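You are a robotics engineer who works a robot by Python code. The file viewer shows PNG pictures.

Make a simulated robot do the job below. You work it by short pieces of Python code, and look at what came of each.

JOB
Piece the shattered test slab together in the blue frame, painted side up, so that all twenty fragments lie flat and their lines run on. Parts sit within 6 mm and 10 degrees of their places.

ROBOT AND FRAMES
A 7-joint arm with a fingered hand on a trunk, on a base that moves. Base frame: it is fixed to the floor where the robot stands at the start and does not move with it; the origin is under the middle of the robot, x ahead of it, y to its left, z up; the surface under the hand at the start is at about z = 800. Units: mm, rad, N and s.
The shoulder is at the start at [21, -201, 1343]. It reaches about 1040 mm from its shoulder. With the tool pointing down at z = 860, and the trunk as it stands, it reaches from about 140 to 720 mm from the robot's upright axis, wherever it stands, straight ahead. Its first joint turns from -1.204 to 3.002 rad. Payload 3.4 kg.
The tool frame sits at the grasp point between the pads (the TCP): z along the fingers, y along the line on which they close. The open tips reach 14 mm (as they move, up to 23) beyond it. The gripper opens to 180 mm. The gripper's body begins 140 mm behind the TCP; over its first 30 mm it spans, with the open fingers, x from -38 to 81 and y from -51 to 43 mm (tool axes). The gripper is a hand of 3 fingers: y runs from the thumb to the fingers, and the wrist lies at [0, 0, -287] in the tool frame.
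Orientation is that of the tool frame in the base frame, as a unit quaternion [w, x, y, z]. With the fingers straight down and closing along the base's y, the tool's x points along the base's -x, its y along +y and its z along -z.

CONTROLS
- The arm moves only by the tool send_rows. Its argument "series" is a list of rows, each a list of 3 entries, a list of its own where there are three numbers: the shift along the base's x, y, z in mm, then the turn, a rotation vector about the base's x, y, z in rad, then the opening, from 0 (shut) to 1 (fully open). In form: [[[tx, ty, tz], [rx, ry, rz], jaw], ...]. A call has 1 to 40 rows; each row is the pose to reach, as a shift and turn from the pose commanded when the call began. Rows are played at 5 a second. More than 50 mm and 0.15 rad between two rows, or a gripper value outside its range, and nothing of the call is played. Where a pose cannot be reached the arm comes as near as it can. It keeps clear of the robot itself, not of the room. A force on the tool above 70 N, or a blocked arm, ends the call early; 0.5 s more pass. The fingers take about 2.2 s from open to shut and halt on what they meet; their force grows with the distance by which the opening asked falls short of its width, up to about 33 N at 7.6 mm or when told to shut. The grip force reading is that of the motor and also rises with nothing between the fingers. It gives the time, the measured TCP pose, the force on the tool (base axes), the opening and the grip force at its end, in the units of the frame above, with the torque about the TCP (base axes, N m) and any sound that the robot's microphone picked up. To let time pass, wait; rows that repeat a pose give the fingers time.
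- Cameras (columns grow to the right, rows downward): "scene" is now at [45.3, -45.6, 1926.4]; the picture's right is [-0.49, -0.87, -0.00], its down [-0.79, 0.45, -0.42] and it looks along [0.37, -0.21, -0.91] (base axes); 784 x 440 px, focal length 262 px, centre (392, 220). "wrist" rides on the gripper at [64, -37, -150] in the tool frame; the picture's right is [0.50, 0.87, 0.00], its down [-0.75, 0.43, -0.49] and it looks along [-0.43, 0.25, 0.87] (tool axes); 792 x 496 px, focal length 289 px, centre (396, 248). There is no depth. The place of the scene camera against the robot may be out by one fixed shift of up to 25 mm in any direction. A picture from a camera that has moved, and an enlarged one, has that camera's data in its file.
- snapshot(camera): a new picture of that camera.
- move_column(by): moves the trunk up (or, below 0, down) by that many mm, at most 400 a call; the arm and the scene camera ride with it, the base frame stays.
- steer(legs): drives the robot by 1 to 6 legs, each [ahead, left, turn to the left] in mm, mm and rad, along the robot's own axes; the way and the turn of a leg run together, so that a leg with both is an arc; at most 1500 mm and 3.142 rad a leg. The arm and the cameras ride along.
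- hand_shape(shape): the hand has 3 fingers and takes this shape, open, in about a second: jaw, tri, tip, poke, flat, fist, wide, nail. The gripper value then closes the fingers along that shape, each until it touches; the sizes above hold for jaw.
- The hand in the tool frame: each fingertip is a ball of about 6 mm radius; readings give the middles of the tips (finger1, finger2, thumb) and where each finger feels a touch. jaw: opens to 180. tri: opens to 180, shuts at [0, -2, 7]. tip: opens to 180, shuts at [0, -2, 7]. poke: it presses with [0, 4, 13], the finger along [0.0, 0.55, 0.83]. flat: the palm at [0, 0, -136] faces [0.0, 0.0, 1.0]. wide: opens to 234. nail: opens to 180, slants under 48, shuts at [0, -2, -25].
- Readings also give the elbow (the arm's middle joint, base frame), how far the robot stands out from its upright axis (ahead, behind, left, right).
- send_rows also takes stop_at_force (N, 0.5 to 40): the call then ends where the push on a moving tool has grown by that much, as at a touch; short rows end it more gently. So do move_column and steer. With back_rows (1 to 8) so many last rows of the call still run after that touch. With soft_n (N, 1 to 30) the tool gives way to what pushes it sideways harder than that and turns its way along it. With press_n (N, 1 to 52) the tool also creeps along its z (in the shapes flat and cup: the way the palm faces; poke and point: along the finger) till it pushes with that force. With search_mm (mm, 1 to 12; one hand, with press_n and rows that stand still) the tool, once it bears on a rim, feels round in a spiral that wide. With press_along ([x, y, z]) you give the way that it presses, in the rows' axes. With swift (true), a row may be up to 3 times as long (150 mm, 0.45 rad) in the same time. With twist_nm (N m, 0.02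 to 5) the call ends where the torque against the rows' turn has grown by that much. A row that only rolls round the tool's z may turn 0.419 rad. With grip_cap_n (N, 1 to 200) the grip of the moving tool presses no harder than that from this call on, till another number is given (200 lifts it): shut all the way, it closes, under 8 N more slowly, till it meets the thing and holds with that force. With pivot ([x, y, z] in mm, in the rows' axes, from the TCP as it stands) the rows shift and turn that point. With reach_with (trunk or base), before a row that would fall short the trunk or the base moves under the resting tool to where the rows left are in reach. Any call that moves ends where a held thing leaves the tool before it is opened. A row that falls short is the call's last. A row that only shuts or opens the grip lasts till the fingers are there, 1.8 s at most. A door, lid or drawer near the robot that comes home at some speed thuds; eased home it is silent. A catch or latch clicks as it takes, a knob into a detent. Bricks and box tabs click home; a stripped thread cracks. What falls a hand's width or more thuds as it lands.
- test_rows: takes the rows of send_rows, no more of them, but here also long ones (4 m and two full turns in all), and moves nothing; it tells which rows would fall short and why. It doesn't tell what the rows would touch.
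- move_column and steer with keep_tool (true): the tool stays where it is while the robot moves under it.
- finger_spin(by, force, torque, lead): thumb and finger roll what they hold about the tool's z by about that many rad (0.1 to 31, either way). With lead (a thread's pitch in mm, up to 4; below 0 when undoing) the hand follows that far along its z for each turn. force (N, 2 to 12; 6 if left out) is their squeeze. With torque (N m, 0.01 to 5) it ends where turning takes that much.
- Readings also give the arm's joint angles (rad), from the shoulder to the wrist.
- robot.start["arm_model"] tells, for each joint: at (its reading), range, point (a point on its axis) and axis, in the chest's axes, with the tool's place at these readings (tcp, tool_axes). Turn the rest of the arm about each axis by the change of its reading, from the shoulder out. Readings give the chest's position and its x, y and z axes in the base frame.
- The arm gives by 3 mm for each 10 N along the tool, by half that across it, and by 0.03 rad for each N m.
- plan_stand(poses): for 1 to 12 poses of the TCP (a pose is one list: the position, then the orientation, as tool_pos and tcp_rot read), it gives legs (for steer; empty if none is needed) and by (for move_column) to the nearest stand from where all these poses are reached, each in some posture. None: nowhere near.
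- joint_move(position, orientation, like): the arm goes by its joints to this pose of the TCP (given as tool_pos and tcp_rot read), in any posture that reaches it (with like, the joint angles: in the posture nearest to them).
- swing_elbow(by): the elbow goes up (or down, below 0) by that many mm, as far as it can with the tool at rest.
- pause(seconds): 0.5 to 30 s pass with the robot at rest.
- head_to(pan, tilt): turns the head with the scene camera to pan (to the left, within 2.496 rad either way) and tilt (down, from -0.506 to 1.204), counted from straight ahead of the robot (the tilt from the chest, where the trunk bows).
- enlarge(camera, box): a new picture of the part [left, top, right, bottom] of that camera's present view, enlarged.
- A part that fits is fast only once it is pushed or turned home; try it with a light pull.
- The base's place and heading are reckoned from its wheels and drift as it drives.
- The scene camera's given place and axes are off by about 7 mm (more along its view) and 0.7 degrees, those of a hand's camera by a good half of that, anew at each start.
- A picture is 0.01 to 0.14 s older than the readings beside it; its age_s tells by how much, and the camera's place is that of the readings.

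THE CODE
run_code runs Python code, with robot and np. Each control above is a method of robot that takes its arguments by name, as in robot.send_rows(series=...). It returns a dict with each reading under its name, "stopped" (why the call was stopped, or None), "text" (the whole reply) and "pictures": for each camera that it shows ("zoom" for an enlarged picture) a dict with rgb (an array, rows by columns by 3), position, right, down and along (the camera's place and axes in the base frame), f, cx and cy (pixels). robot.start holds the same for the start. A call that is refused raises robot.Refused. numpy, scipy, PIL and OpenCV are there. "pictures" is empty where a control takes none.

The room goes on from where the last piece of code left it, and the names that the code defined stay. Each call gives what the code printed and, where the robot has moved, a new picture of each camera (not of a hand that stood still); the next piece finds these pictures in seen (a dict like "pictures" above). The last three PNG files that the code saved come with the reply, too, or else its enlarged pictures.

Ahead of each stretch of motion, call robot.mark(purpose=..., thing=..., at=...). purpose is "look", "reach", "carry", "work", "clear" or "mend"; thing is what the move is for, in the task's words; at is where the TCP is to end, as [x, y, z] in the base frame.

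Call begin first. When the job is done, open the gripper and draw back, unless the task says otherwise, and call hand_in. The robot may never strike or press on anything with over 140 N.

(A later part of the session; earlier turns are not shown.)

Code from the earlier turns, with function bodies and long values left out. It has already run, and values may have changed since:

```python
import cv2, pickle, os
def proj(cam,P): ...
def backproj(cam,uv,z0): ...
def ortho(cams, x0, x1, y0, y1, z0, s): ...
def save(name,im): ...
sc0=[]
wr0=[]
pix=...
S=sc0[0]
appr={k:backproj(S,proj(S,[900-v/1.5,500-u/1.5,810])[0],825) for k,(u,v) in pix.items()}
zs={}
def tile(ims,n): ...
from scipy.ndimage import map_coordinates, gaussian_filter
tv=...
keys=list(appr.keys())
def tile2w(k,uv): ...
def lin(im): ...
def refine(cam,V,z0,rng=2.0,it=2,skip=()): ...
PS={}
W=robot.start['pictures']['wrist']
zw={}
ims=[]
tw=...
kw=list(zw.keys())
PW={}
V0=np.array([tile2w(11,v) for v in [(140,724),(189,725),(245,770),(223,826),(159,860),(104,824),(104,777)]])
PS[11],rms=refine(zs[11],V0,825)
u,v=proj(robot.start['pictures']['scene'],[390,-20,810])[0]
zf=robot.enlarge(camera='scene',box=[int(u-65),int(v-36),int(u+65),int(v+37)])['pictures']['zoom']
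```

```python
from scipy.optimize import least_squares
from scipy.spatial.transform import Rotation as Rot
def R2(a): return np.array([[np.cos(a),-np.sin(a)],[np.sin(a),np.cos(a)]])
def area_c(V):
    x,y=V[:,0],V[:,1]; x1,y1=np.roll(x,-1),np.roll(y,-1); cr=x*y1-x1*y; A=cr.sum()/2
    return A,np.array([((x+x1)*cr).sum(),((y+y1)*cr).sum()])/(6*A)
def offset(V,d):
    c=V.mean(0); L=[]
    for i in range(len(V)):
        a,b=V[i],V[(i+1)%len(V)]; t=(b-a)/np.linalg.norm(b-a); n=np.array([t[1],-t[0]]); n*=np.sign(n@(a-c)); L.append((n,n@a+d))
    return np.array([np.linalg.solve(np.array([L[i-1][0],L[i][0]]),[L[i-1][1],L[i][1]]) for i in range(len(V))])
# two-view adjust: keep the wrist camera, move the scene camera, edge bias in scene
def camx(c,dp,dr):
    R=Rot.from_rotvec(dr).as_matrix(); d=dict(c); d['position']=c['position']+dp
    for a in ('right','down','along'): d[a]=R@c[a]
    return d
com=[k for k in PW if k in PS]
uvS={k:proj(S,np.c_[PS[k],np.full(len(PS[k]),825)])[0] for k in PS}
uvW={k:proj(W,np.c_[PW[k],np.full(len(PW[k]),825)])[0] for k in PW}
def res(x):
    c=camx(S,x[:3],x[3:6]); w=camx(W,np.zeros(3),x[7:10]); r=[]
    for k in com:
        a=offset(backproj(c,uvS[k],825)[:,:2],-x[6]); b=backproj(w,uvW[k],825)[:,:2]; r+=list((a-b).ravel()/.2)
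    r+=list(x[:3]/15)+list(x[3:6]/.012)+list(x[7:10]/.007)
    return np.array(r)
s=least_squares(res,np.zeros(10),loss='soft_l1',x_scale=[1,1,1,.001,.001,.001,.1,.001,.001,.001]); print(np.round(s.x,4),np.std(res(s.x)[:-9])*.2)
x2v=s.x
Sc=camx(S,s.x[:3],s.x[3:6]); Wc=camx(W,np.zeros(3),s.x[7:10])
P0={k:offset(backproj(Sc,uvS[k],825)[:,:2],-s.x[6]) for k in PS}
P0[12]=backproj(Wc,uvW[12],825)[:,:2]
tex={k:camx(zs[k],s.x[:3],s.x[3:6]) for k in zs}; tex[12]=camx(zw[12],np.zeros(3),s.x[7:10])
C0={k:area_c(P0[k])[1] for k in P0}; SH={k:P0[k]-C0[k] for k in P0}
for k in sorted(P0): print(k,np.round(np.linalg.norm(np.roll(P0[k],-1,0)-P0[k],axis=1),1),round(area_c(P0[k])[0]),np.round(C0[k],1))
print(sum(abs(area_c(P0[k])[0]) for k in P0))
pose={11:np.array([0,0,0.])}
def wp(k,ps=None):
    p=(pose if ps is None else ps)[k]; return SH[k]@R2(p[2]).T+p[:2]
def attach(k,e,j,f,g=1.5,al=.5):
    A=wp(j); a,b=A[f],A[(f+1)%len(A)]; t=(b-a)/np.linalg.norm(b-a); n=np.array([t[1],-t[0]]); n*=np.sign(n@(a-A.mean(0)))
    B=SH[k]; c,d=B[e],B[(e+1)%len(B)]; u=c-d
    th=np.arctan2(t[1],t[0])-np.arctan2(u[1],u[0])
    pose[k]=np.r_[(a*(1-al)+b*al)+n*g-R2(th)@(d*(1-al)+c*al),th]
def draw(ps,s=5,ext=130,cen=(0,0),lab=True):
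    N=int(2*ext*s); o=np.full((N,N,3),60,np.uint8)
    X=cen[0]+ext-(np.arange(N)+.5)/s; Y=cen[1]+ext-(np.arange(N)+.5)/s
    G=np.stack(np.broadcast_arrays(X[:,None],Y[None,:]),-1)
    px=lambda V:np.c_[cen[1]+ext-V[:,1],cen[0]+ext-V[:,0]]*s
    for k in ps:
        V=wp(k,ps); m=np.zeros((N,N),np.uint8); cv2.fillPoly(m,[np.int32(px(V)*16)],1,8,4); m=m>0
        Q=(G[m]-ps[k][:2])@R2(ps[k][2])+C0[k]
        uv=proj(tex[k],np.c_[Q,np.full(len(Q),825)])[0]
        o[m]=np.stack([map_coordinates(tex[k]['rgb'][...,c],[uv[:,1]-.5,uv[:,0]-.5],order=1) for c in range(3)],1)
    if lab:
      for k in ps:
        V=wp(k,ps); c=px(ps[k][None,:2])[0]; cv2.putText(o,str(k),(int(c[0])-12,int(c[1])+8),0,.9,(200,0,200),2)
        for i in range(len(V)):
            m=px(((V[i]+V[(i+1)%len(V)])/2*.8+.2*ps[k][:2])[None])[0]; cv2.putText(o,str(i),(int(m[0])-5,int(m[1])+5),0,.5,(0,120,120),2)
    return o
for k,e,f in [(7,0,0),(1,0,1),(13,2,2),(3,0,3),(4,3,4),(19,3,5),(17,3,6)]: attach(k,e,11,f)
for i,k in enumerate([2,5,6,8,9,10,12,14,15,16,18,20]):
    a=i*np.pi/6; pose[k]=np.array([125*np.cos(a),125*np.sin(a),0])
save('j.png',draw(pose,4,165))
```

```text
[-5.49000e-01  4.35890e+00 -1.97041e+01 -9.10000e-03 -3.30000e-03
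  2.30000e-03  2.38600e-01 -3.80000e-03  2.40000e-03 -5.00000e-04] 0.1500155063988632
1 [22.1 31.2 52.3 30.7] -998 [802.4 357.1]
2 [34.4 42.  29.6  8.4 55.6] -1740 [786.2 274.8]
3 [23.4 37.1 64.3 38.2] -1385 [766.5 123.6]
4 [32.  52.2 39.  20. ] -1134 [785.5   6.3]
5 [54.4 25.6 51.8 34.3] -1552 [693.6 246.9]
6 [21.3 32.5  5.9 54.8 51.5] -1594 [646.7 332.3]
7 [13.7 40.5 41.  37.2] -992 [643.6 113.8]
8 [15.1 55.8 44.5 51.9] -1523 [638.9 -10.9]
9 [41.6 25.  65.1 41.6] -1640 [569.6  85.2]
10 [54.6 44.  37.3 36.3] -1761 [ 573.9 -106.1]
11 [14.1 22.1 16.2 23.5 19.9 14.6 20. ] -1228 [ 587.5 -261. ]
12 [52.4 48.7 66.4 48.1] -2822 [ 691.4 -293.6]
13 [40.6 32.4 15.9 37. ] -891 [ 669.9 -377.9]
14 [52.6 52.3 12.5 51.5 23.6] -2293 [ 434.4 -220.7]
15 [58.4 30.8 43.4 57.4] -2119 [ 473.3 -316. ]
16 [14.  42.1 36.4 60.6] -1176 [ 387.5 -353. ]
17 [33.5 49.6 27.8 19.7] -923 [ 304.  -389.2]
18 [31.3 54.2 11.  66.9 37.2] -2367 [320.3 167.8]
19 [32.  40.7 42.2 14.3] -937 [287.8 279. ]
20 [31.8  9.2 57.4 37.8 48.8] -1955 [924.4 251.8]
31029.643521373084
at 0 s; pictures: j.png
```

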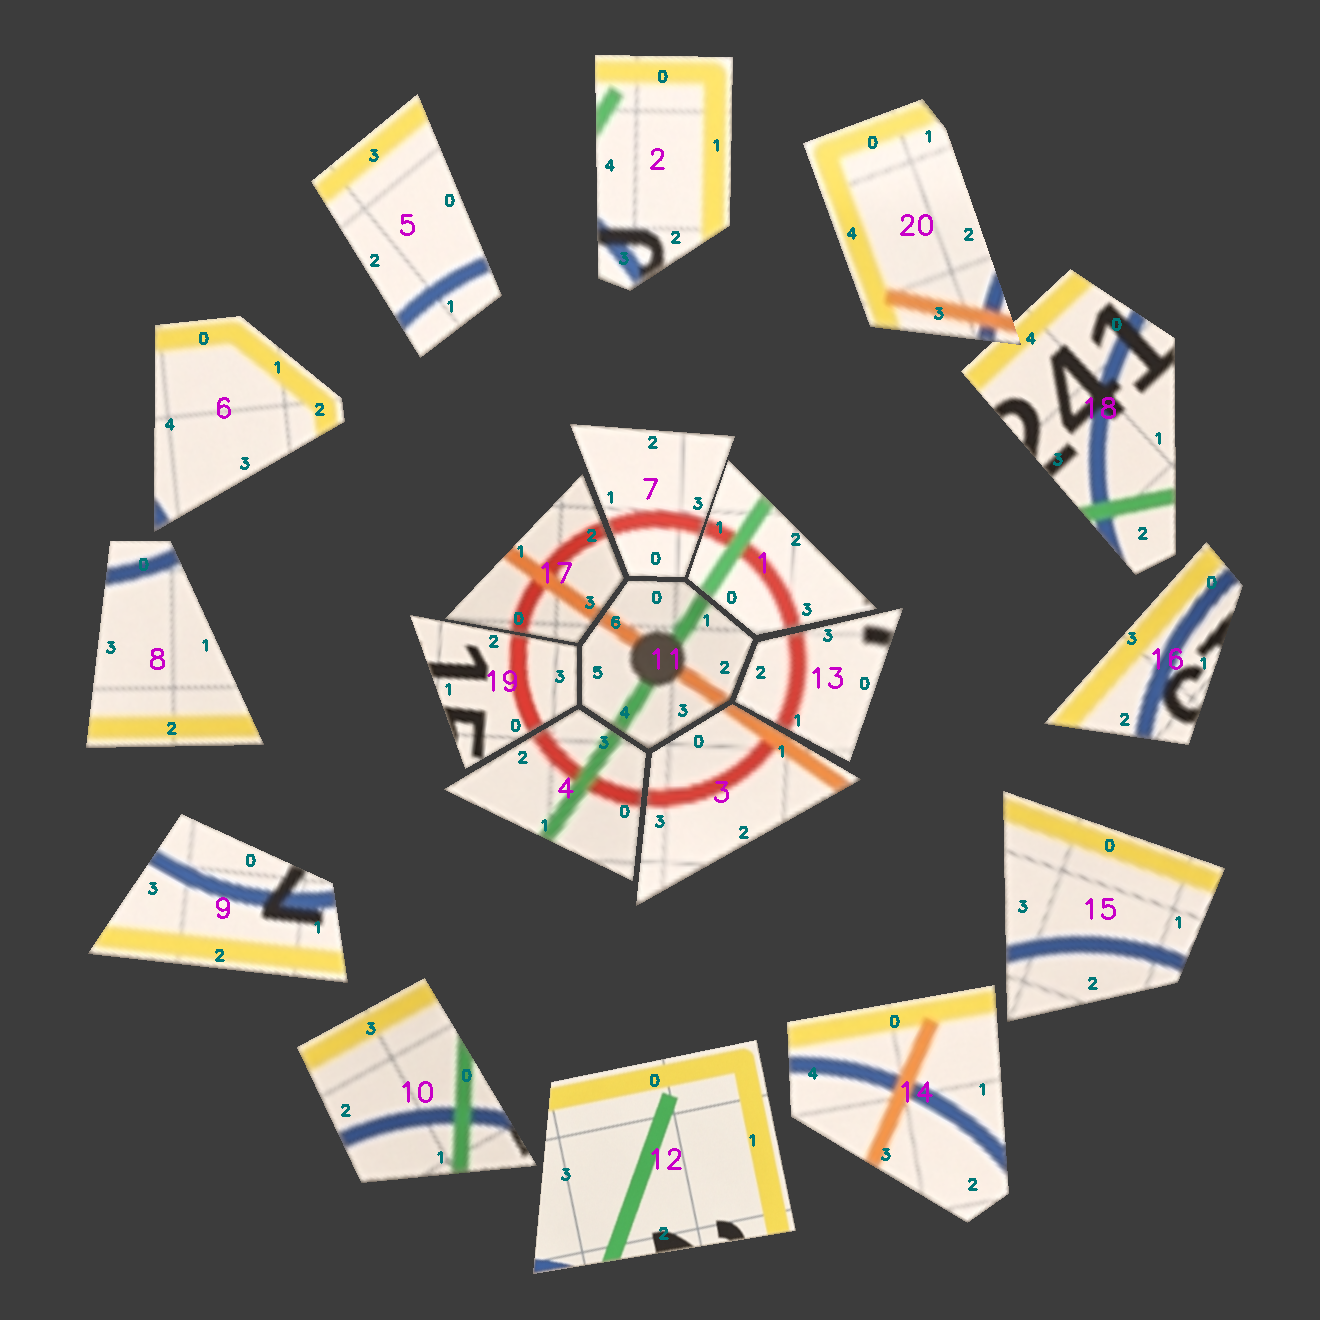

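```python
attach(14,3,17,1); attach(18,1,1,2); attach(9,0,13,0); attach(16,1,19,1); attach(10,1,4,1,al=0.0); attach(2,4,10,0)
attach(15,2,3,2,al=1.0); attach(20,3,9,3,al=0.0); attach(12,2,18,3); attach(5,1,7,2,al=0.); attach(8,0,7,2,al=1.); attach(6,4,5,2)
save('j.png',draw(pose,4.5,140))
```

```text
at 0 s; pictures: j.png
```

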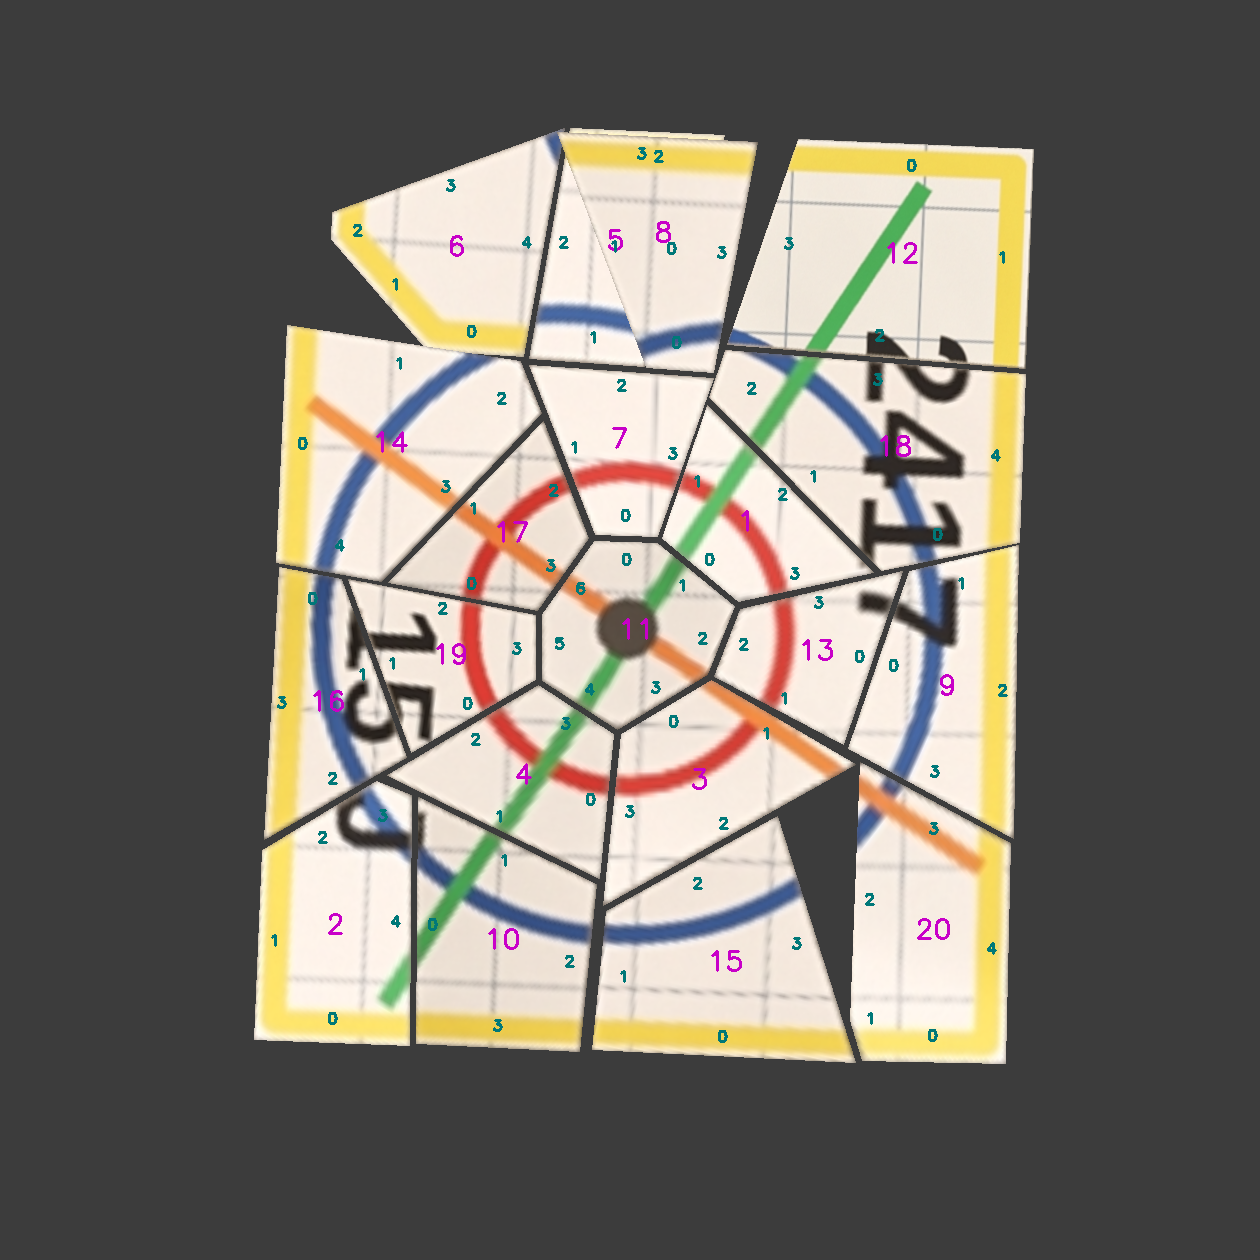

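```python
attach(5,1,7,2,al=1.); attach(8,0,7,2,al=0.); attach(6,4,14,1)
def edges(V):
    c=V.mean(0); out=[]
    for i in range(len(V)):
        a,b=V[i],V[(i+1)%len(V)]; l=np.linalg.norm(b-a); t=(b-a)/l; n=np.array([t[1],-t[0]]); n*=np.sign(n@(a-c)); out.append((a,b,t,n,l))
    return out
def find_adj(ps,tol=4):
    adj=[]; ks=sorted(ps)
    for i,k in enumerate(ks):
        for j in ks[i+1:]:
            for e,(a,b,t,n,l) in enumerate(edges(wp(k,ps))):
                for f,(c,d,t2,n2,l2) in enumerate(edges(wp(j,ps))):
                    if n@n2>-.99: continue
                    lo=max(0,min((c-a)@t,(d-a)@t)); hi=min(l,max((c-a)@t,(d-a)@t))
                    if hi-lo<3: continue
                    m=a+t*(lo+hi)/2
                    if abs((m-c)@n2)<tol: adj.append((k,e,j,f,lo/l,hi/l))
    return adj
adj=find_adj(pose); print(len(adj),[(a[0],a[2]) for a in adj])
# outer edges: (piece,edge,side)  sides in this drawing: T top(+x), R right(-y), B, L
outer=[(6,2,'T'),(8,2,'T'),(5,3,'T'),(12,0,'T'),(12,1,'R'),(18,4,'R'),(9,2,'R'),(20,4,'R'),(20,0,'B'),(15,0,'B'),(10,3,'B'),(2,0,'B'),(2,1,'L'),(16,3,'L'),(14,0,'L'),(6,0,'L')]
ks=sorted(pose)
def unpack(x): return {k:x[3*i:3*i+3] for i,k in enumerate(ks)}
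def res(x):
    ps=unpack(x); g,hx,hy=x[-3:]; E={k:edges(wp(k,ps)) for k in ks}; r=[]
    for k,e,j,f,lo,hi in adj:
        if (k==20 and e in(1,2)) or (j==20 and f in (1,2)): w=.1
        else: w=1
        a,b=E[k][e][:2]; c,d,_,n2,_=E[j][f]
        for s_ in (lo,hi): r.append(w*((a+(b-a)*s_-c)@n2-g))
    for k,e,sd in outer:
        for p in E[k][e][:2]: r.append({'T':p[0]-hx,'B':-p[0]-hx,'L':p[1]-hy,'R':-p[1]-hy}[sd])
    return np.array(r)
x0=np.r_[np.concatenate([pose[k] for k in ks]),1.5,100,82]
s=least_squares(res,x0,loss='soft_l1',f_scale=.3); print(s.x[-3:],np.std(res(s.x)),np.abs(res(s.x)).max())
pose={k:v.copy() for k,v in unpack(s.x).items()}; gap,hx,hy=s.x[-3:]
save('j.png',draw(pose,5.5,112))
```

```text
43 [(1, 7), (1, 11), (1, 13), (1, 18), (2, 4), (2, 10), (2, 16), (3, 4), (3, 9), (3, 10), (3, 11), (3, 13), (3, 15), (4, 10), (4, 11), (4, 16), (4, 19), (5, 7), (5, 8), (5, 12), (5, 18), (6, 8), (6, 14), (7, 8), (7, 11), (7, 14), (7, 17), (7, 18), (9, 13), (9, 18), (9, 20), (10, 15), (11, 13), (11, 17), (11, 19), (12, 18), (13, 18), (14, 16), (14, 17), (14, 19), (15, 20), (16, 19), (17, 19)]
[  1.65461776 102.50480193  82.79811386] 0.06919231937770132 0.2860398487388296
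at 0 s; pictures: j.png
```

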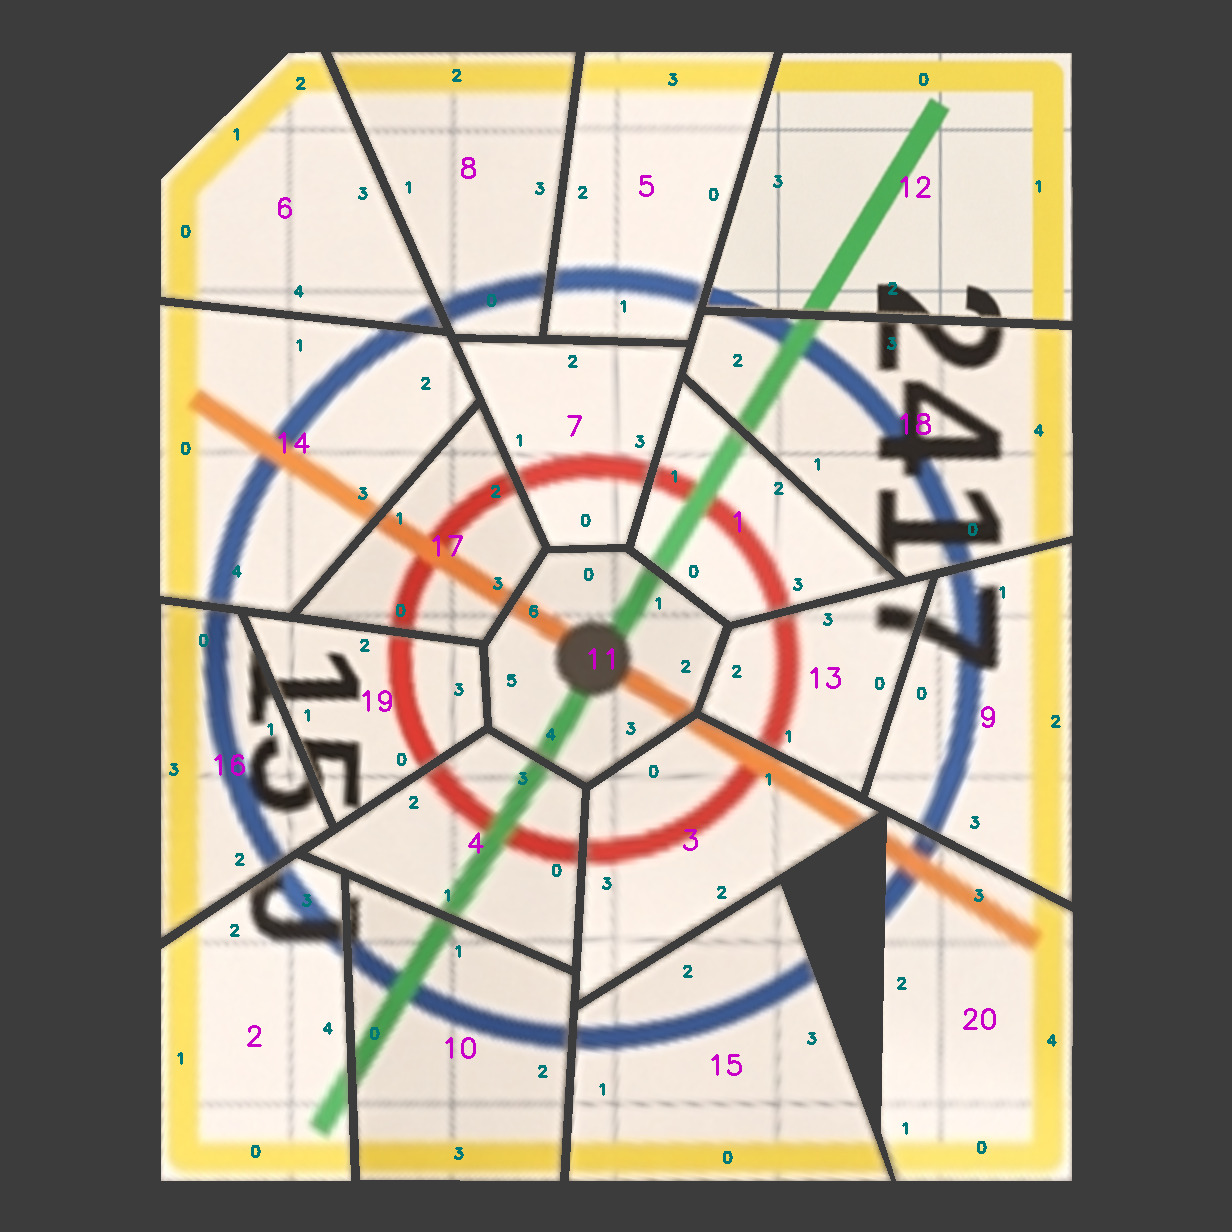

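```python
a=robot.enlarge(camera='wrist',box=[130,80,290,200])['pictures']['zoom']
b=robot.enlarge(camera='wrist',box=[315,315,475,415])['pictures']['zoom']
c=robot.enlarge(camera='wrist',box=[520,85,680,205])['pictures']['zoom']
d=robot.enlarge(camera='scene',box=[300,175,430,248])['pictures']['zoom']
def mark_tips(cam,st):
    im=cam['rgb'].copy(); R=Rot.from_quat(np.roll(st['tcp_rot'],-1)).as_matrix()
    for t in st['fingertips']:
        uv,z=proj(cam,np.array(st['tool_pos'])+R@np.array(t)); cv2.circle(im,(int(uv[0]),int(uv[1])),int(6*cam['f']/z),(255,0,255),1,cv2.LINE_AA)
    return im
save('a.png',tile([cv2.resize(mark_tips(x,robot.start),(792,496)) for x in (a,b,c,camx(d,x2v[:3],x2v[3:6]))],2))
print([x['rgb'].shape for x in (a,b,c,d)])
print([m for m in dir(robot) if not m.startswith('_')])
```

```text
[(496, 792, 3), (496, 792, 3), (496, 792, 3), (440, 784, 3)]
['Refused', 'start']
at 0 s; pictures: a.png
```

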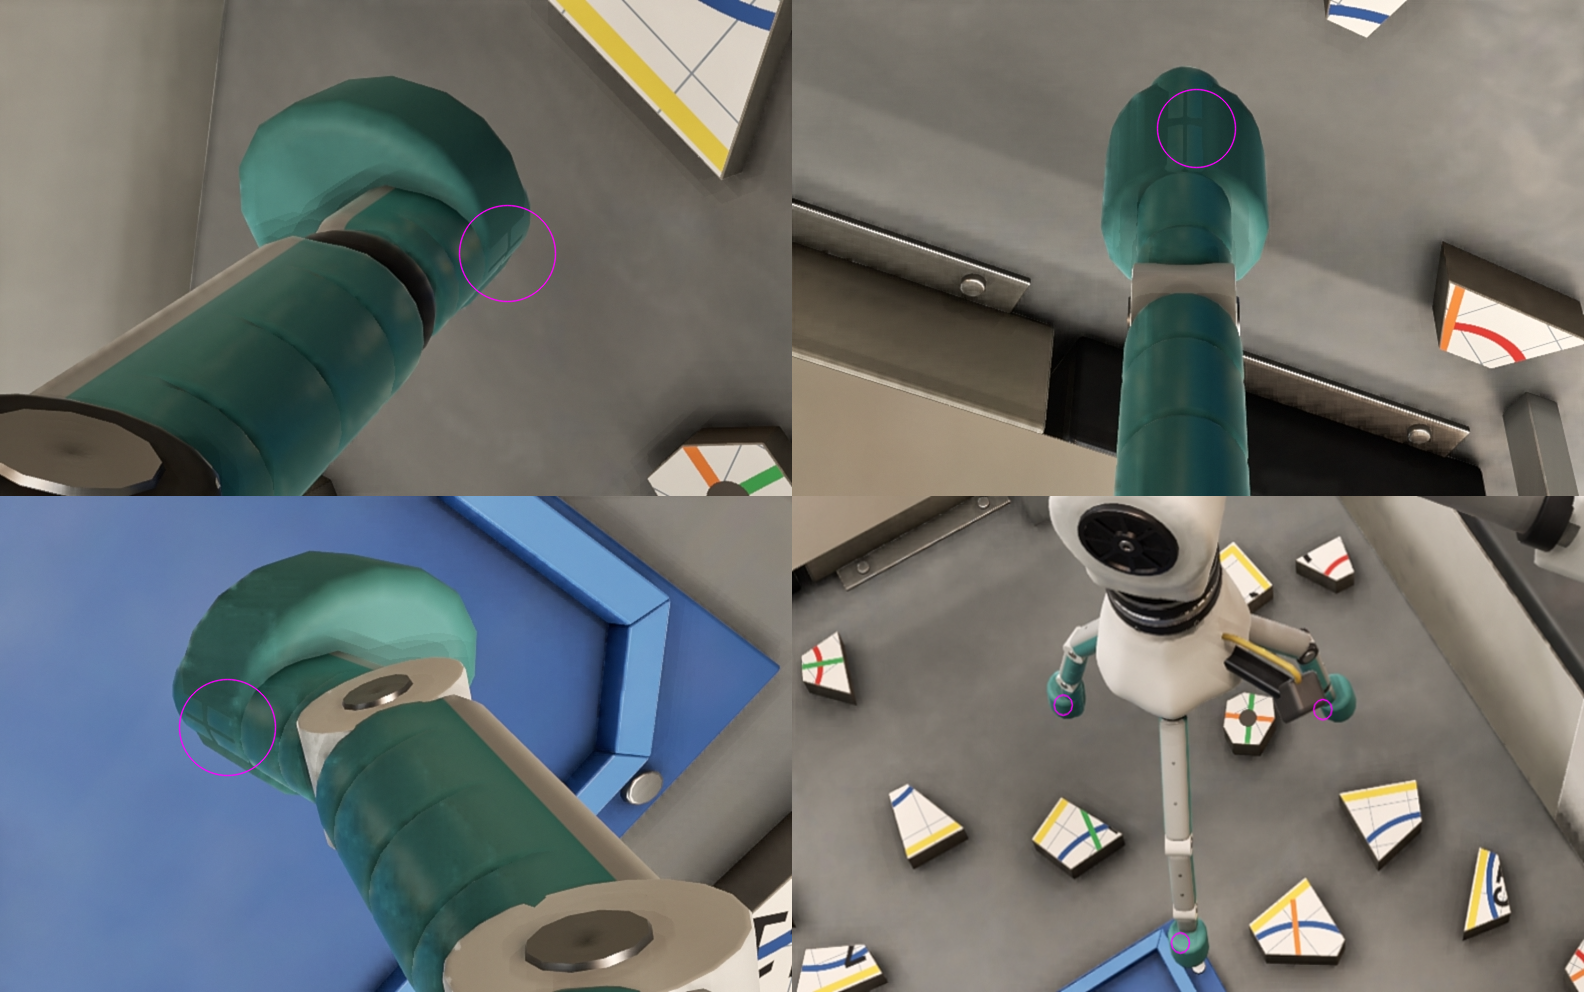

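```python
def q_down(yaw):
    R=Rot.from_euler('z',yaw)*Rot.from_quat([0,1,0,0]); return np.roll(R.as_quat(),1).tolist()
for name,pts in [('20',[(930,255)]),('20+frame',[(930,255),(392,-20)]),('1+frame',[(802,357),(392,-20)]),('4,3',[(785,6),(766,124),(392,-20)]),('all',[(930,255),(802,357),(670,-378),(304,-389),(288,279),(392,-20)]),('all-20',[(802,357),(670,-378),(304,-389),(288,279),(392,-20)])]:
    r=robot.plan_stand(poses=[[x,y,835]+q_down(0) for x,y in pts]); print(name,{k:v for k,v in r.items() if k!='pictures'})
p0=np.array(robot.start['tool_pos'])
for k in sorted(C0):
    r=robot.test_rows(series=[[(np.r_[C0[k],835]-p0).tolist(),[0,0,0],.4]]); print(k,r['text'])
e=robot.enlarge(camera='scene',box=[200,100,380,230])['pictures']['zoom']; save('a.png',e['rgb'])
e2=robot.enlarge(camera='scene',box=[280,270,500,440])['pictures']['zoom']; save('b.png',e2['rgb'])
e3=robot.enlarge(camera='wrist',box=[180,300,560,496])['pictures']['zoom']; save('c.png',e3['rgb'])
```

```text
20 {'stopped': None, 'text': 'legs: [[150.0, 300.0, 0.0], [0.0, 0.0, 0.524]]\nby: -300.0', 'legs': [[150.0, 300.0, 0.0], [0.0, 0.0, 0.524]], 'by': -300.0}
20+frame {'stopped': None, 'text': 'legs: [[150.0, 300.0, 0.0], [0.0, 0.0, 1.047]]\nby: -100.0', 'legs': [[150.0, 300.0, 0.0], [0.0, 0.0, 1.047]], 'by': -100.0}
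1+frame {'stopped': None, 'text': 'legs: [[150.0, 375.0, 0.0]]\nby: -300.0', 'legs': [[150.0, 375.0, 0.0]], 'by': -300.0}
4,3 {'stopped': None, 'text': 'legs: [[150.0, 150.0, 0.0], [0.0, 0.0, 0.262]]\nby: 0.0', 'legs': [[150.0, 150.0, 0.0], [0.0, 0.0, 0.262]], 'by': 0.0}
all {'stopped': None, 'text': 'legs: [[150.0, 150.0, 0.0], [0.0, 0.0, 1.571]]\nby: 0.0', 'legs': [[150.0, 150.0, 0.0], [0.0, 0.0, 1.571]], 'by': 0.0}
all-20 {'stopped': None, 'text': 'legs: [[150.0, 150.0, 0.0], [0.0, 0.0, 0.524]]\nby: 0.0', 'legs': [[150.0, 150.0, 0.0], [0.0, 0.0, 0.524]], 'by': 0.0}
1 would fall short: row 1 (row 1: the arm is stretched; short by 269.0 mm and 0.0 rad; no clear posture reaches the last pose from here; it does with the base 212.0 mm ahead and 212.0 to the left; with reach_with the robot looks for a place from which the rows are in reach)
fingertips at the last pose, as now bent (base frame): [[719.0, 406.0, 830.0], [885.0, 406.0, 830.0], [802.0, 262.0, 830.0]]
2 would fall short: row 1 (row 1: the arm is stretched; short by 204.0 mm and 0.0 rad; no clear posture reaches the last pose from here; it does with the base 141.0 mm ahead and 141.0 to the left and the trunk moved by -150.0; with reach_with the robot looks for a place from which the rows are in reach)
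fingertips at the last pose, as now bent (base frame): [[703.0, 324.0, 830.0], [869.0, 324.0, 830.0], [786.0, 180.0, 830.0]]
3 would fall short: row 1 (row 1: joint 4 at its end (1 is at the shoulder); short by 107.0 mm and 0.0 rad; the last pose is in reach with the trunk moved by -300.0 mm; with reach_with the robot looks for a place from which the rows are in reach)
fingertips at the last pose, as now bent (base frame): [[683.0, 173.0, 830.0], [849.0, 173.0, 830.0], [766.0, 29.0, 830.0]]
4 would fall short: row 1 (row 1: joint 4 at its end (1 is at the shoulder); short by 82.0 mm and 0.0 rad; the last pose is in reach with the trunk moved by -250.0 mm; with reach_with the robot looks for a place from which the rows are in reach)
fingertips at the last pose, as now bent (base frame): [[702.0, 55.0, 830.0], [868.0, 55.0, 830.0], [785.0, -89.0, 830.0]]
5 would fall short: row 1 (row 1: joint 2, 4 at its end (1 is at the shoulder); short by 108.0 mm and 0.0 rad; the last pose is in reach with the trunk moved by -350.0 mm; with reach_with the robot looks for a place from which the rows are in reach)
fingertips at the last pose, as now bent (base frame): [[610.0, 296.0, 830.0], [776.0, 296.0, 830.0], [693.0, 152.0, 830.0]]
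6 would fall short: row 1 (row 1: joint 2 at its end (1 is at the shoulder); short by 131.0 mm and 0.0 rad; no clear posture reaches the last pose from here; it does with the base 100.0 mm ahead and 0.0 to the left and the trunk moved by -300.0; with reach_with the robot looks for a place from which the rows are in reach)
fingertips at the last pose, as now bent (base frame): [[563.0, 381.0, 830.0], [729.0, 381.0, 830.0], [646.0, 237.0, 830.0]]
7 every row is in reach
fingertips at the last pose, as now bent (base frame): [[560.0, 163.0, 830.0], [726.0, 163.0, 830.0], [643.0, 19.0, 830.0]]
8 every row is in reach
fingertips at the last pose, as now bent (base frame): [[556.0, 38.0, 830.0], [722.0, 38.0, 830.0], [639.0, -106.0, 830.0]]
9 every row is in reach
fingertips at the last pose, as now bent (base frame): [[486.0, 134.0, 830.0], [652.0, 134.0, 830.0], [569.0, -10.0, 830.0]]
10 every row is in reach
fingertips at the last pose, as now bent (base frame): [[491.0, -57.0, 830.0], [657.0, -57.0, 830.0], [574.0, -201.0, 830.0]]
11 every row is in reach
fingertips at the last pose, as now bent (base frame): [[504.0, -212.0, 830.0], [670.0, -212.0, 830.0], [587.0, -356.0, 830.0]]
12 every row is in reach
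fingertips at the last pose, as now bent (base frame): [[608.0, -244.0, 830.0], [774.0, -244.0, 830.0], [691.0, -388.0, 830.0]]
13 every row is in reach
fingertips at the last pose, as now bent (base frame): [[587.0, -329.0, 830.0], [753.0, -329.0, 830.0], [670.0, -473.0, 830.0]]
14 every row is in reach
fingertips at the last pose, as now bent (base frame): [[351.0, -172.0, 830.0], [517.0, -172.0, 830.0], [434.0, -316.0, 830.0]]
15 every row is in reach
fingertips at the last pose, as now bent (base frame): [[390.0, -267.0, 830.0], [556.0, -267.0, 830.0], [473.0, -411.0, 830.0]]
16 every row is in reach
fingertips at the last pose, as now bent (base frame): [[304.0, -304.0, 830.0], [470.0, -304.0, 830.0], [387.0, -448.0, 830.0]]
17 every row is in reach
fingertips at the last pose, as now bent (base frame): [[221.0, -340.0, 830.0], [387.0, -340.0, 830.0], [304.0, -484.0, 830.0]]
18 every row is in reach
fingertips at the last pose, as now bent (base frame): [[237.0, 217.0, 830.0], [403.0, 217.0, 830.0], [320.0, 73.0, 830.0]]
19 every row is in reach
fingertips at the last pose, as now bent (base frame): [[205.0, 328.0, 830.0], [371.0, 328.0, 830.0], [288.0, 184.0, 830.0]]
20 would fall short: row 1 (row 1: joint 4 at its end (1 is at the shoulder); short by 310.0 mm and 0.0 rad; no clear posture reaches the last pose from here; it does with the base 300.0 mm ahead and 0.0 to the left and the trunk moved by -300.0; with reach_with the robot looks for a place from which the rows are in reach)
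fingertips at the last pose, as now bent (base frame): [[841.0, 301.0, 830.0], [1007.0, 301.0, 830.0], [924.0, 157.0, 830.0]]
at 0 s; pictures: scene, wrist, a.png, b.png, c.png
```

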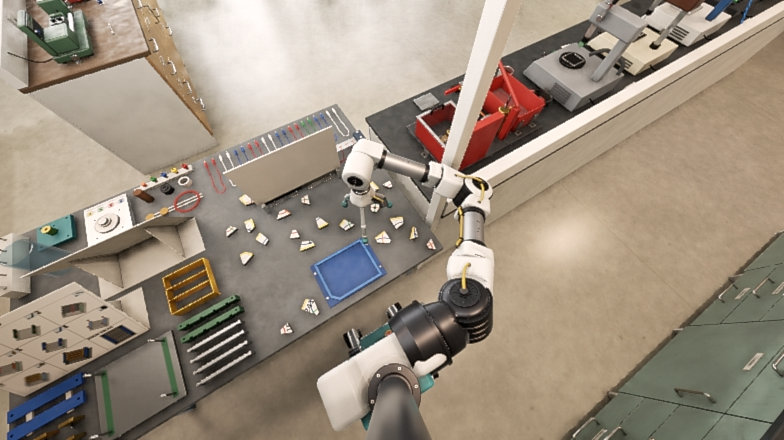

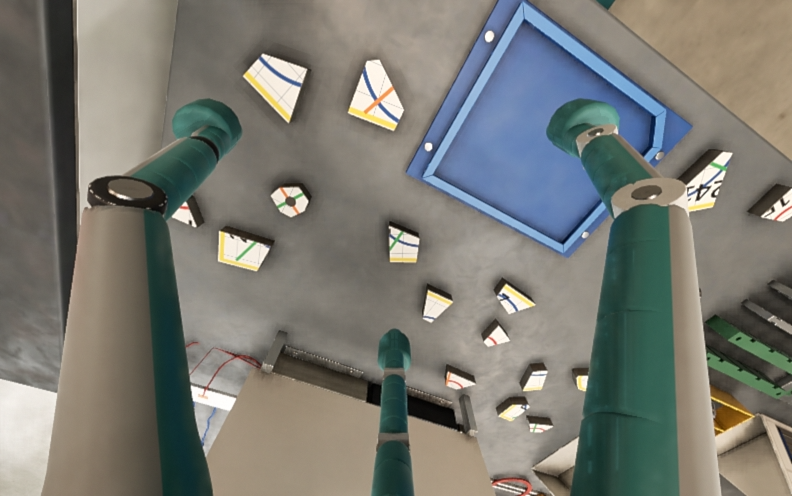

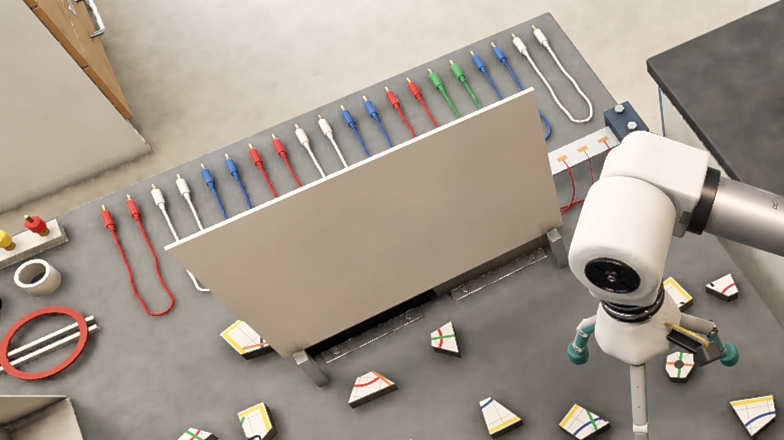

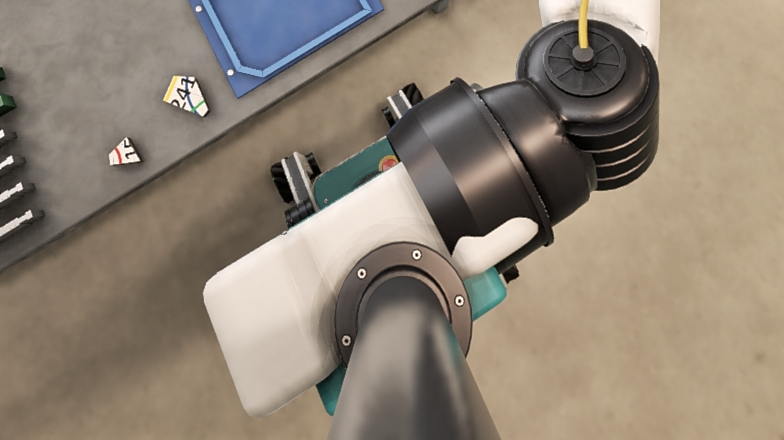

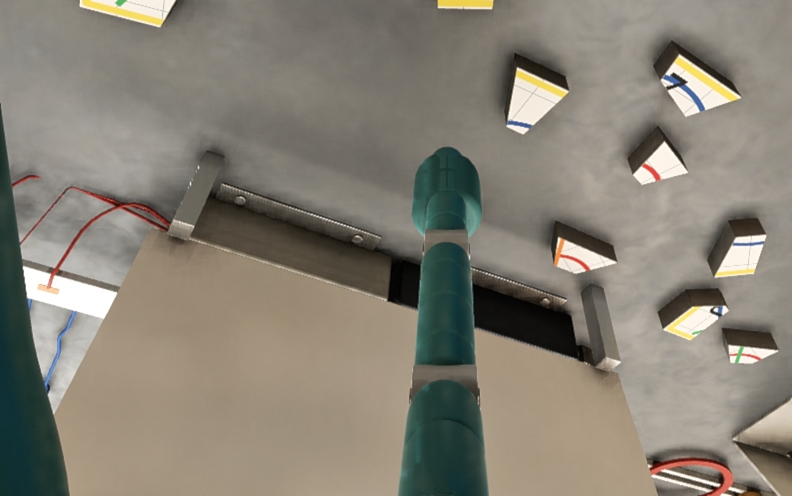

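```python
def ray(c,uv):
    d=c['along']+(uv[0]-c['cx'])/c['f']*c['right']+(uv[1]-c['cy'])/c['f']*c['down']; return c['position'],d/np.linalg.norm(d)
def tri(*obs):
    A=np.zeros((3,3));b=np.zeros(3);rs=[ray(c,uv) for c,uv in obs]
    for p,d in rs: M=np.eye(3)-np.outer(d,d); A+=M; b+=M@p
    X=np.linalg.solve(A,b); return X,max(np.linalg.norm((np.eye(3)-np.outer(d,d))@(X-p)) for p,d in rs)
cS=lambda c:camx(c,x2v[:3],x2v[3:6]); cW=lambda c:camx(c,np.zeros(3),x2v[7:10])
E=cS(e);E3=cW(e3)
for n,a,b in [('BL',(281,357),(620,373)),('BR',(563,224),(152,229)),('postL foot',(320,385),(592,287)),('postR foot',(560,264),(214,153))]:
    print(n,tri((E,a),(E3,b)))
BL=tri((E,(281,357)),(E3,(620,373)))[0];BR=tri((E,(563,224)),(E3,(152,229)))[0]
for B,uv in ((BL,(166,247)),(BR,(533,89))):
    p,d=ray(E,uv); t=(B[0]-p[0])/d[0]; print('top',p+t*d)
# thickness: vertical edges in wrist tiles
def tw2(k,u,v):
    i=kw.index(k); p=appr[k]; return proj(zw[k],[p[0]+50-(v-319*(i//4))/3.2,p[1]+50-(u-319*(i%4))/3.2,825])[0]
for k,vi,uv in [(7,2,(273,604)),(8,2,(594,604)),(9,2,(948,573)),(1,3,(185,304)),(3,3,(761,276)),(2,2,(617,293))]:
    top=backproj(Wc,uvW[k][vi],825); p,d=ray(cW(zw[k]),tw2(k,*uv)); t=((top-p)[:2]@d[:2])/(d[:2]@d[:2]); print(k,np.round(p+t*d-top,1))
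# frame inner rim-top corners
f1=[(200,197),(1047,166),(1076,852),(323,880),(220,785)]; f2=[(201,220),(1049,182),(1078,866),(329,899),(229,805)]
o2w=lambda u,v:[520-v/4,140-u/4,815]
FR=[]
for a,b in zip(f1,f2):
    X,er=tri((Sc,proj(S,o2w(*a))[0]),(Wc,proj(W,o2w(*b))[0])); FR.append(X); print(np.round(X,1),round(er,2))
FR=np.array(FR); print(np.linalg.norm(np.roll(FR,-1,0)-FR,axis=1))
for a,b in [((84,156),(114,170)),((122,309),(142,325)),((1149,751),(1157,755))]:
    print(tri((Sc,proj(S,o2w(*a))[0]),(Wc,proj(W,o2w(*b))[0])))
p,d=ray(Wc,proj(W,o2w(225,222))[0]); t=((FR[0]-p)[:2]@d[:2])/(d[:2]@d[:2]); print('rim height',p+t*d-FR[0])
```

```text
BL (array([831.6759095 , 204.59699635, 870.42755312]), np.float64(1.8322427526533158))
BR (array([ 847.06965616, -211.79468282,  872.19426511]), np.float64(0.7633128673611795))
postL foot (array([820.24134207, 186.50895238, 798.30808002]), np.float64(1.666017073392449))
postR foot (array([ 849.96511351, -192.81280003,  784.92843182]), np.float64(1.0400378731511841))
top [ 831.6759095   210.89932243 1123.77917222]
top [ 847.06965616 -221.59526451 1124.60042463]
7 [  0.3  -0.2 -17.8]
8 [  0.   -0.  -17.6]
9 [  0.5  -0.3 -17.6]
1 [  0.1  -0.1 -17.6]
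3 [  0.2  -0.2 -17.5]
2 [ -0.3   0.2 -17.9]
[463.4  82.2 821.2] 0.17
[ 472.9 -124.8  819.7] 0.06
[ 304.5 -132.1  820.8] 0.04
[296.8  51.8 820.6] 0.14
[319.9  76.9 820. ] 0.35
[207.28742266 168.49187247 184.08473817  34.15458297 143.60314324]
(array([477.18968732, 111.93770601, 811.65055368]), np.float64(0.008953492687101218))
(array([438.09980474, 101.96838066, 815.20699011]), np.float64(0.14025274022847967))
(array([ 330.65556815, -150.58191416,  815.64718297]), np.float64(0.08718785117911328))
rim height [ 0.37405194 -0.06460693 -7.14562372]
at 0 s; pictures: none, as the robot has not moved
```

```python
import itertools
# complete fragment 20 from its neighbours
def line_of(k,e,off):
    a,b,t,n,l=edges(wp(k))[e]; return n,n@a+off
Ls=[line_of(20,0,0),line_of(15,3,gap),line_of(3,2,gap),line_of(20,3,0),line_of(20,4,0)]
V=np.array([np.linalg.solve(np.array([Ls[i-1][0],Ls[i][0]]),[Ls[i-1][1],Ls[i][1]]) for i in range(5)])
c=area_c(V)[1]; th=pose[20][2]
C0[20]=C0[20]+R2(-th)@(c-pose[20][:2]); SH[20]=(V-c)@R2(th); pose[20]=np.r_[c,th]; P0[20]=SH[20]+C0[20]
print(np.round(np.linalg.norm(np.roll(V,-1,0)-V,axis=1),1),C0[20])
def grasps(V,rb=6.0,step=1.0):
    Eg=edges(V); out=[]
    for th in np.radians(np.arange(0,120,step)):
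        D=[np.array([np.cos(th+i*2*np.pi/3),np.sin(th+i*2*np.pi/3)]) for i in range(3)]
        opts=[[e for e in range(len(Eg)) if Eg[e][3]@d>np.cos(np.radians(50))] for d in D]
        for es in itertools.product(*opts):
            if len(set(es))<3: continue
            A=np.array([np.r_[Eg[e][3],Eg[e][3]@d] for e,d in zip(es,D)]); b=np.array([Eg[e][3]@Eg[e][0]+rb for e in es])
            x=np.linalg.solve(A,b); c,r=x[:2],x[2]
            mg=[];dev=[];cp=[]
            for e,d in zip(es,D):
                a,_,t,n,l=Eg[e]; p=c+r*d-rb*n; s=(p-a)@t; mg.append(min(s,l-s)); cp.append(p); dev.append(np.degrees(np.arcsin(n[0]*d[1]-n[1]*d[0])))
            if min(mg)<3: continue
            out.append(dict(th=th,c=c,r=r,es=es,mg=min(mg),dev=np.array(dev),cp=np.array(cp)))
    return out
def gscore(g): return np.abs(g['dev']).max()+2.5*max(0,8-g['mg'])+.5*np.linalg.norm(g['c'])+.3*abs(g['dev'].mean())
GR={k:sorted(grasps(SH[k]),key=gscore) for k in ks}
im=draw(pose,5.5,112,lab=False)
px=lambda p:(int((112-p[1])*5.5),int((112-p[0])*5.5))
for k in ks:
    if not GR[k]: print(k,'none'); continue
    g=GR[k][0]; print(k,g['es'],'r %.1f mg %.1f'%(g['r'],g['mg']),np.round(g['dev']),np.round(g['c'],1))
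    T=lambda p:R2(pose[k][2])@p+pose[k][:2]
    for p in g['cp']: cv2.line(im,px(T(g['c'])),px(T(p)),(200,0,200),2)
    cv2.putText(im,str(k),px(T(g['c'])),0,.9,(0,120,120),2)
save('j.png',im)
```

```text
[31.2 58.3 21.3 37.7 48.8] [923.1452324  246.57171141]
1 (3, 2, 1) r 21.2 mg 3.1 [ 1. -2.  2.] [3.6 0.5]
2 (0, 4, 1) r 26.1 mg 9.2 [  1.  29. -29.] [ 5.8 -0.9]
3 (3, 2, 1) r 23.5 mg 6.0 [ 4. -2. -2.] [ 4.1 -0.8]
4 (0, 2, 1) r 22.0 mg 7.5 [ 5. -2. -5.] [2.  2.2]
5 (3, 2, 0) r 23.6 mg 16.0 [-12.  25. -26.] [6.7 3.7]
6 (4, 3, 1) r 24.6 mg 9.4 [-4. -4.  5.] [ 1.9 -0.5]
7 (3, 2, 1) r 20.4 mg 14.4 [-9.  5. 10.] [-0.6  0.7]
8 (3, 2, 1) r 23.2 mg 22.2 [-14.   8.  14.] [-4.4 -0.1]
9 (3, 2, 0) r 24.3 mg 18.6 [ 19.  21. -21.] [2.8 5.3]
10 (2, 1, 0) r 28.4 mg 9.7 [-27.  23.  27.] [-0.8  1.1]
11 (6, 3, 1) r 25.1 mg 3.4 [ 12. -24. -13.] [-0.  -0.6]
12 (0, 2, 1) r 34.0 mg 8.3 [ 28. -29.  -2.] [ 1.  -1.4]
13 (0, 3, 1) r 19.9 mg 9.4 [ 11.   8. -10.] [-0.1 -1.2]
14 (0, 3, 1) r 28.3 mg 19.2 [ 12.  -7. -12.] [ 1.4 -1. ]
15 (3, 2, 0) r 28.2 mg 9.4 [ -4.  14. -14.] [-0.9 -0.2]
16 (3, 2, 1) r 20.6 mg 18.0 [-16. -20.  21.] [-6.2  2. ]
17 (0, 2, 1) r 20.5 mg 4.2 [-1. -2.  3.] [-0.6  3.2]
18 (4, 3, 1) r 29.1 mg 8.1 [-16.  16.  -3.] [8.1 2.7]
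19 (0, 2, 1) r 20.1 mg 12.0 [ 10.  -9. -10.] [ 1.1 -0.4]
20 (4, 3, 1) r 29.7 mg 11.7 [-29.  28.  10.] [-4.9  0.8]
at 0 s; pictures: j.png
```

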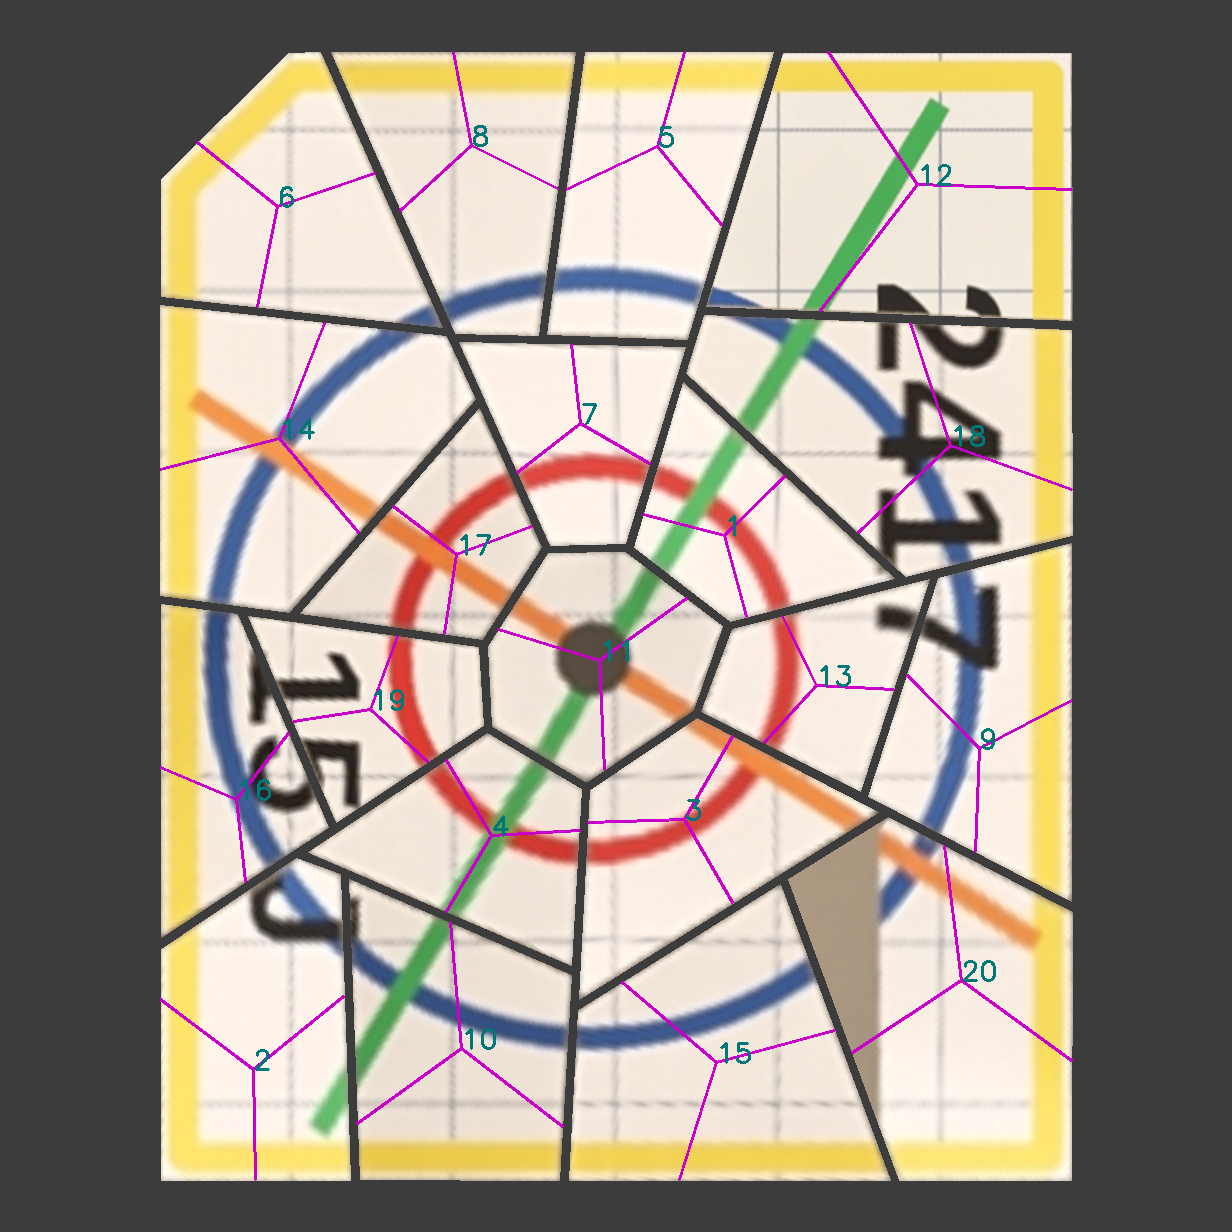

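```python
e4=robot.enlarge(camera='scene',box=[340,60,580,260])['pictures']['zoom']; save('a.png',e4['rgb'])
e5=robot.enlarge(camera='scene',box=[20,170,300,370])['pictures']['zoom']; save('b.png',e5['rgb'])
E4=cS(e4)
for z in (0,700,800,900,1000): print(z,np.round(backproj(Sc,[447,168],z)),np.round(backproj(Sc,[432,222],z)),np.round(backproj(Sc,[366,118],z)))
for z in (700,800,850,900,950): print(z,np.round(backproj(Wc,[55,20],z)),np.round(backproj(Wc,[62,250],z)))
```

```text
0 [1552.  159.    0.] [1477.  207.    0.] [1690.  232.    0.]
700 [998.  85. 700.] [951. 116. 700.] [1086.  132.  700.]
800 [919.  75. 800.] [876. 103. 800.] [1000.  117.  800.]
900 [840.  64. 900.] [801.  90. 900.] [913. 103. 900.]
1000 [ 761.   54. 1000.] [ 726.   77. 1000.] [ 827.   89. 1000.]
700 [ 568. -627.  700.] [ 954. -615.  700.]
800 [ 535. -537.  800.] [ 839. -528.  800.]
850 [ 519. -492.  850.] [ 781. -485.  850.]
900 [ 502. -448.  900.] [ 723. -441.  900.]
950 [ 485. -403.  950.] [ 665. -398.  950.]
at 0 s; pictures: a.png, b.png
```

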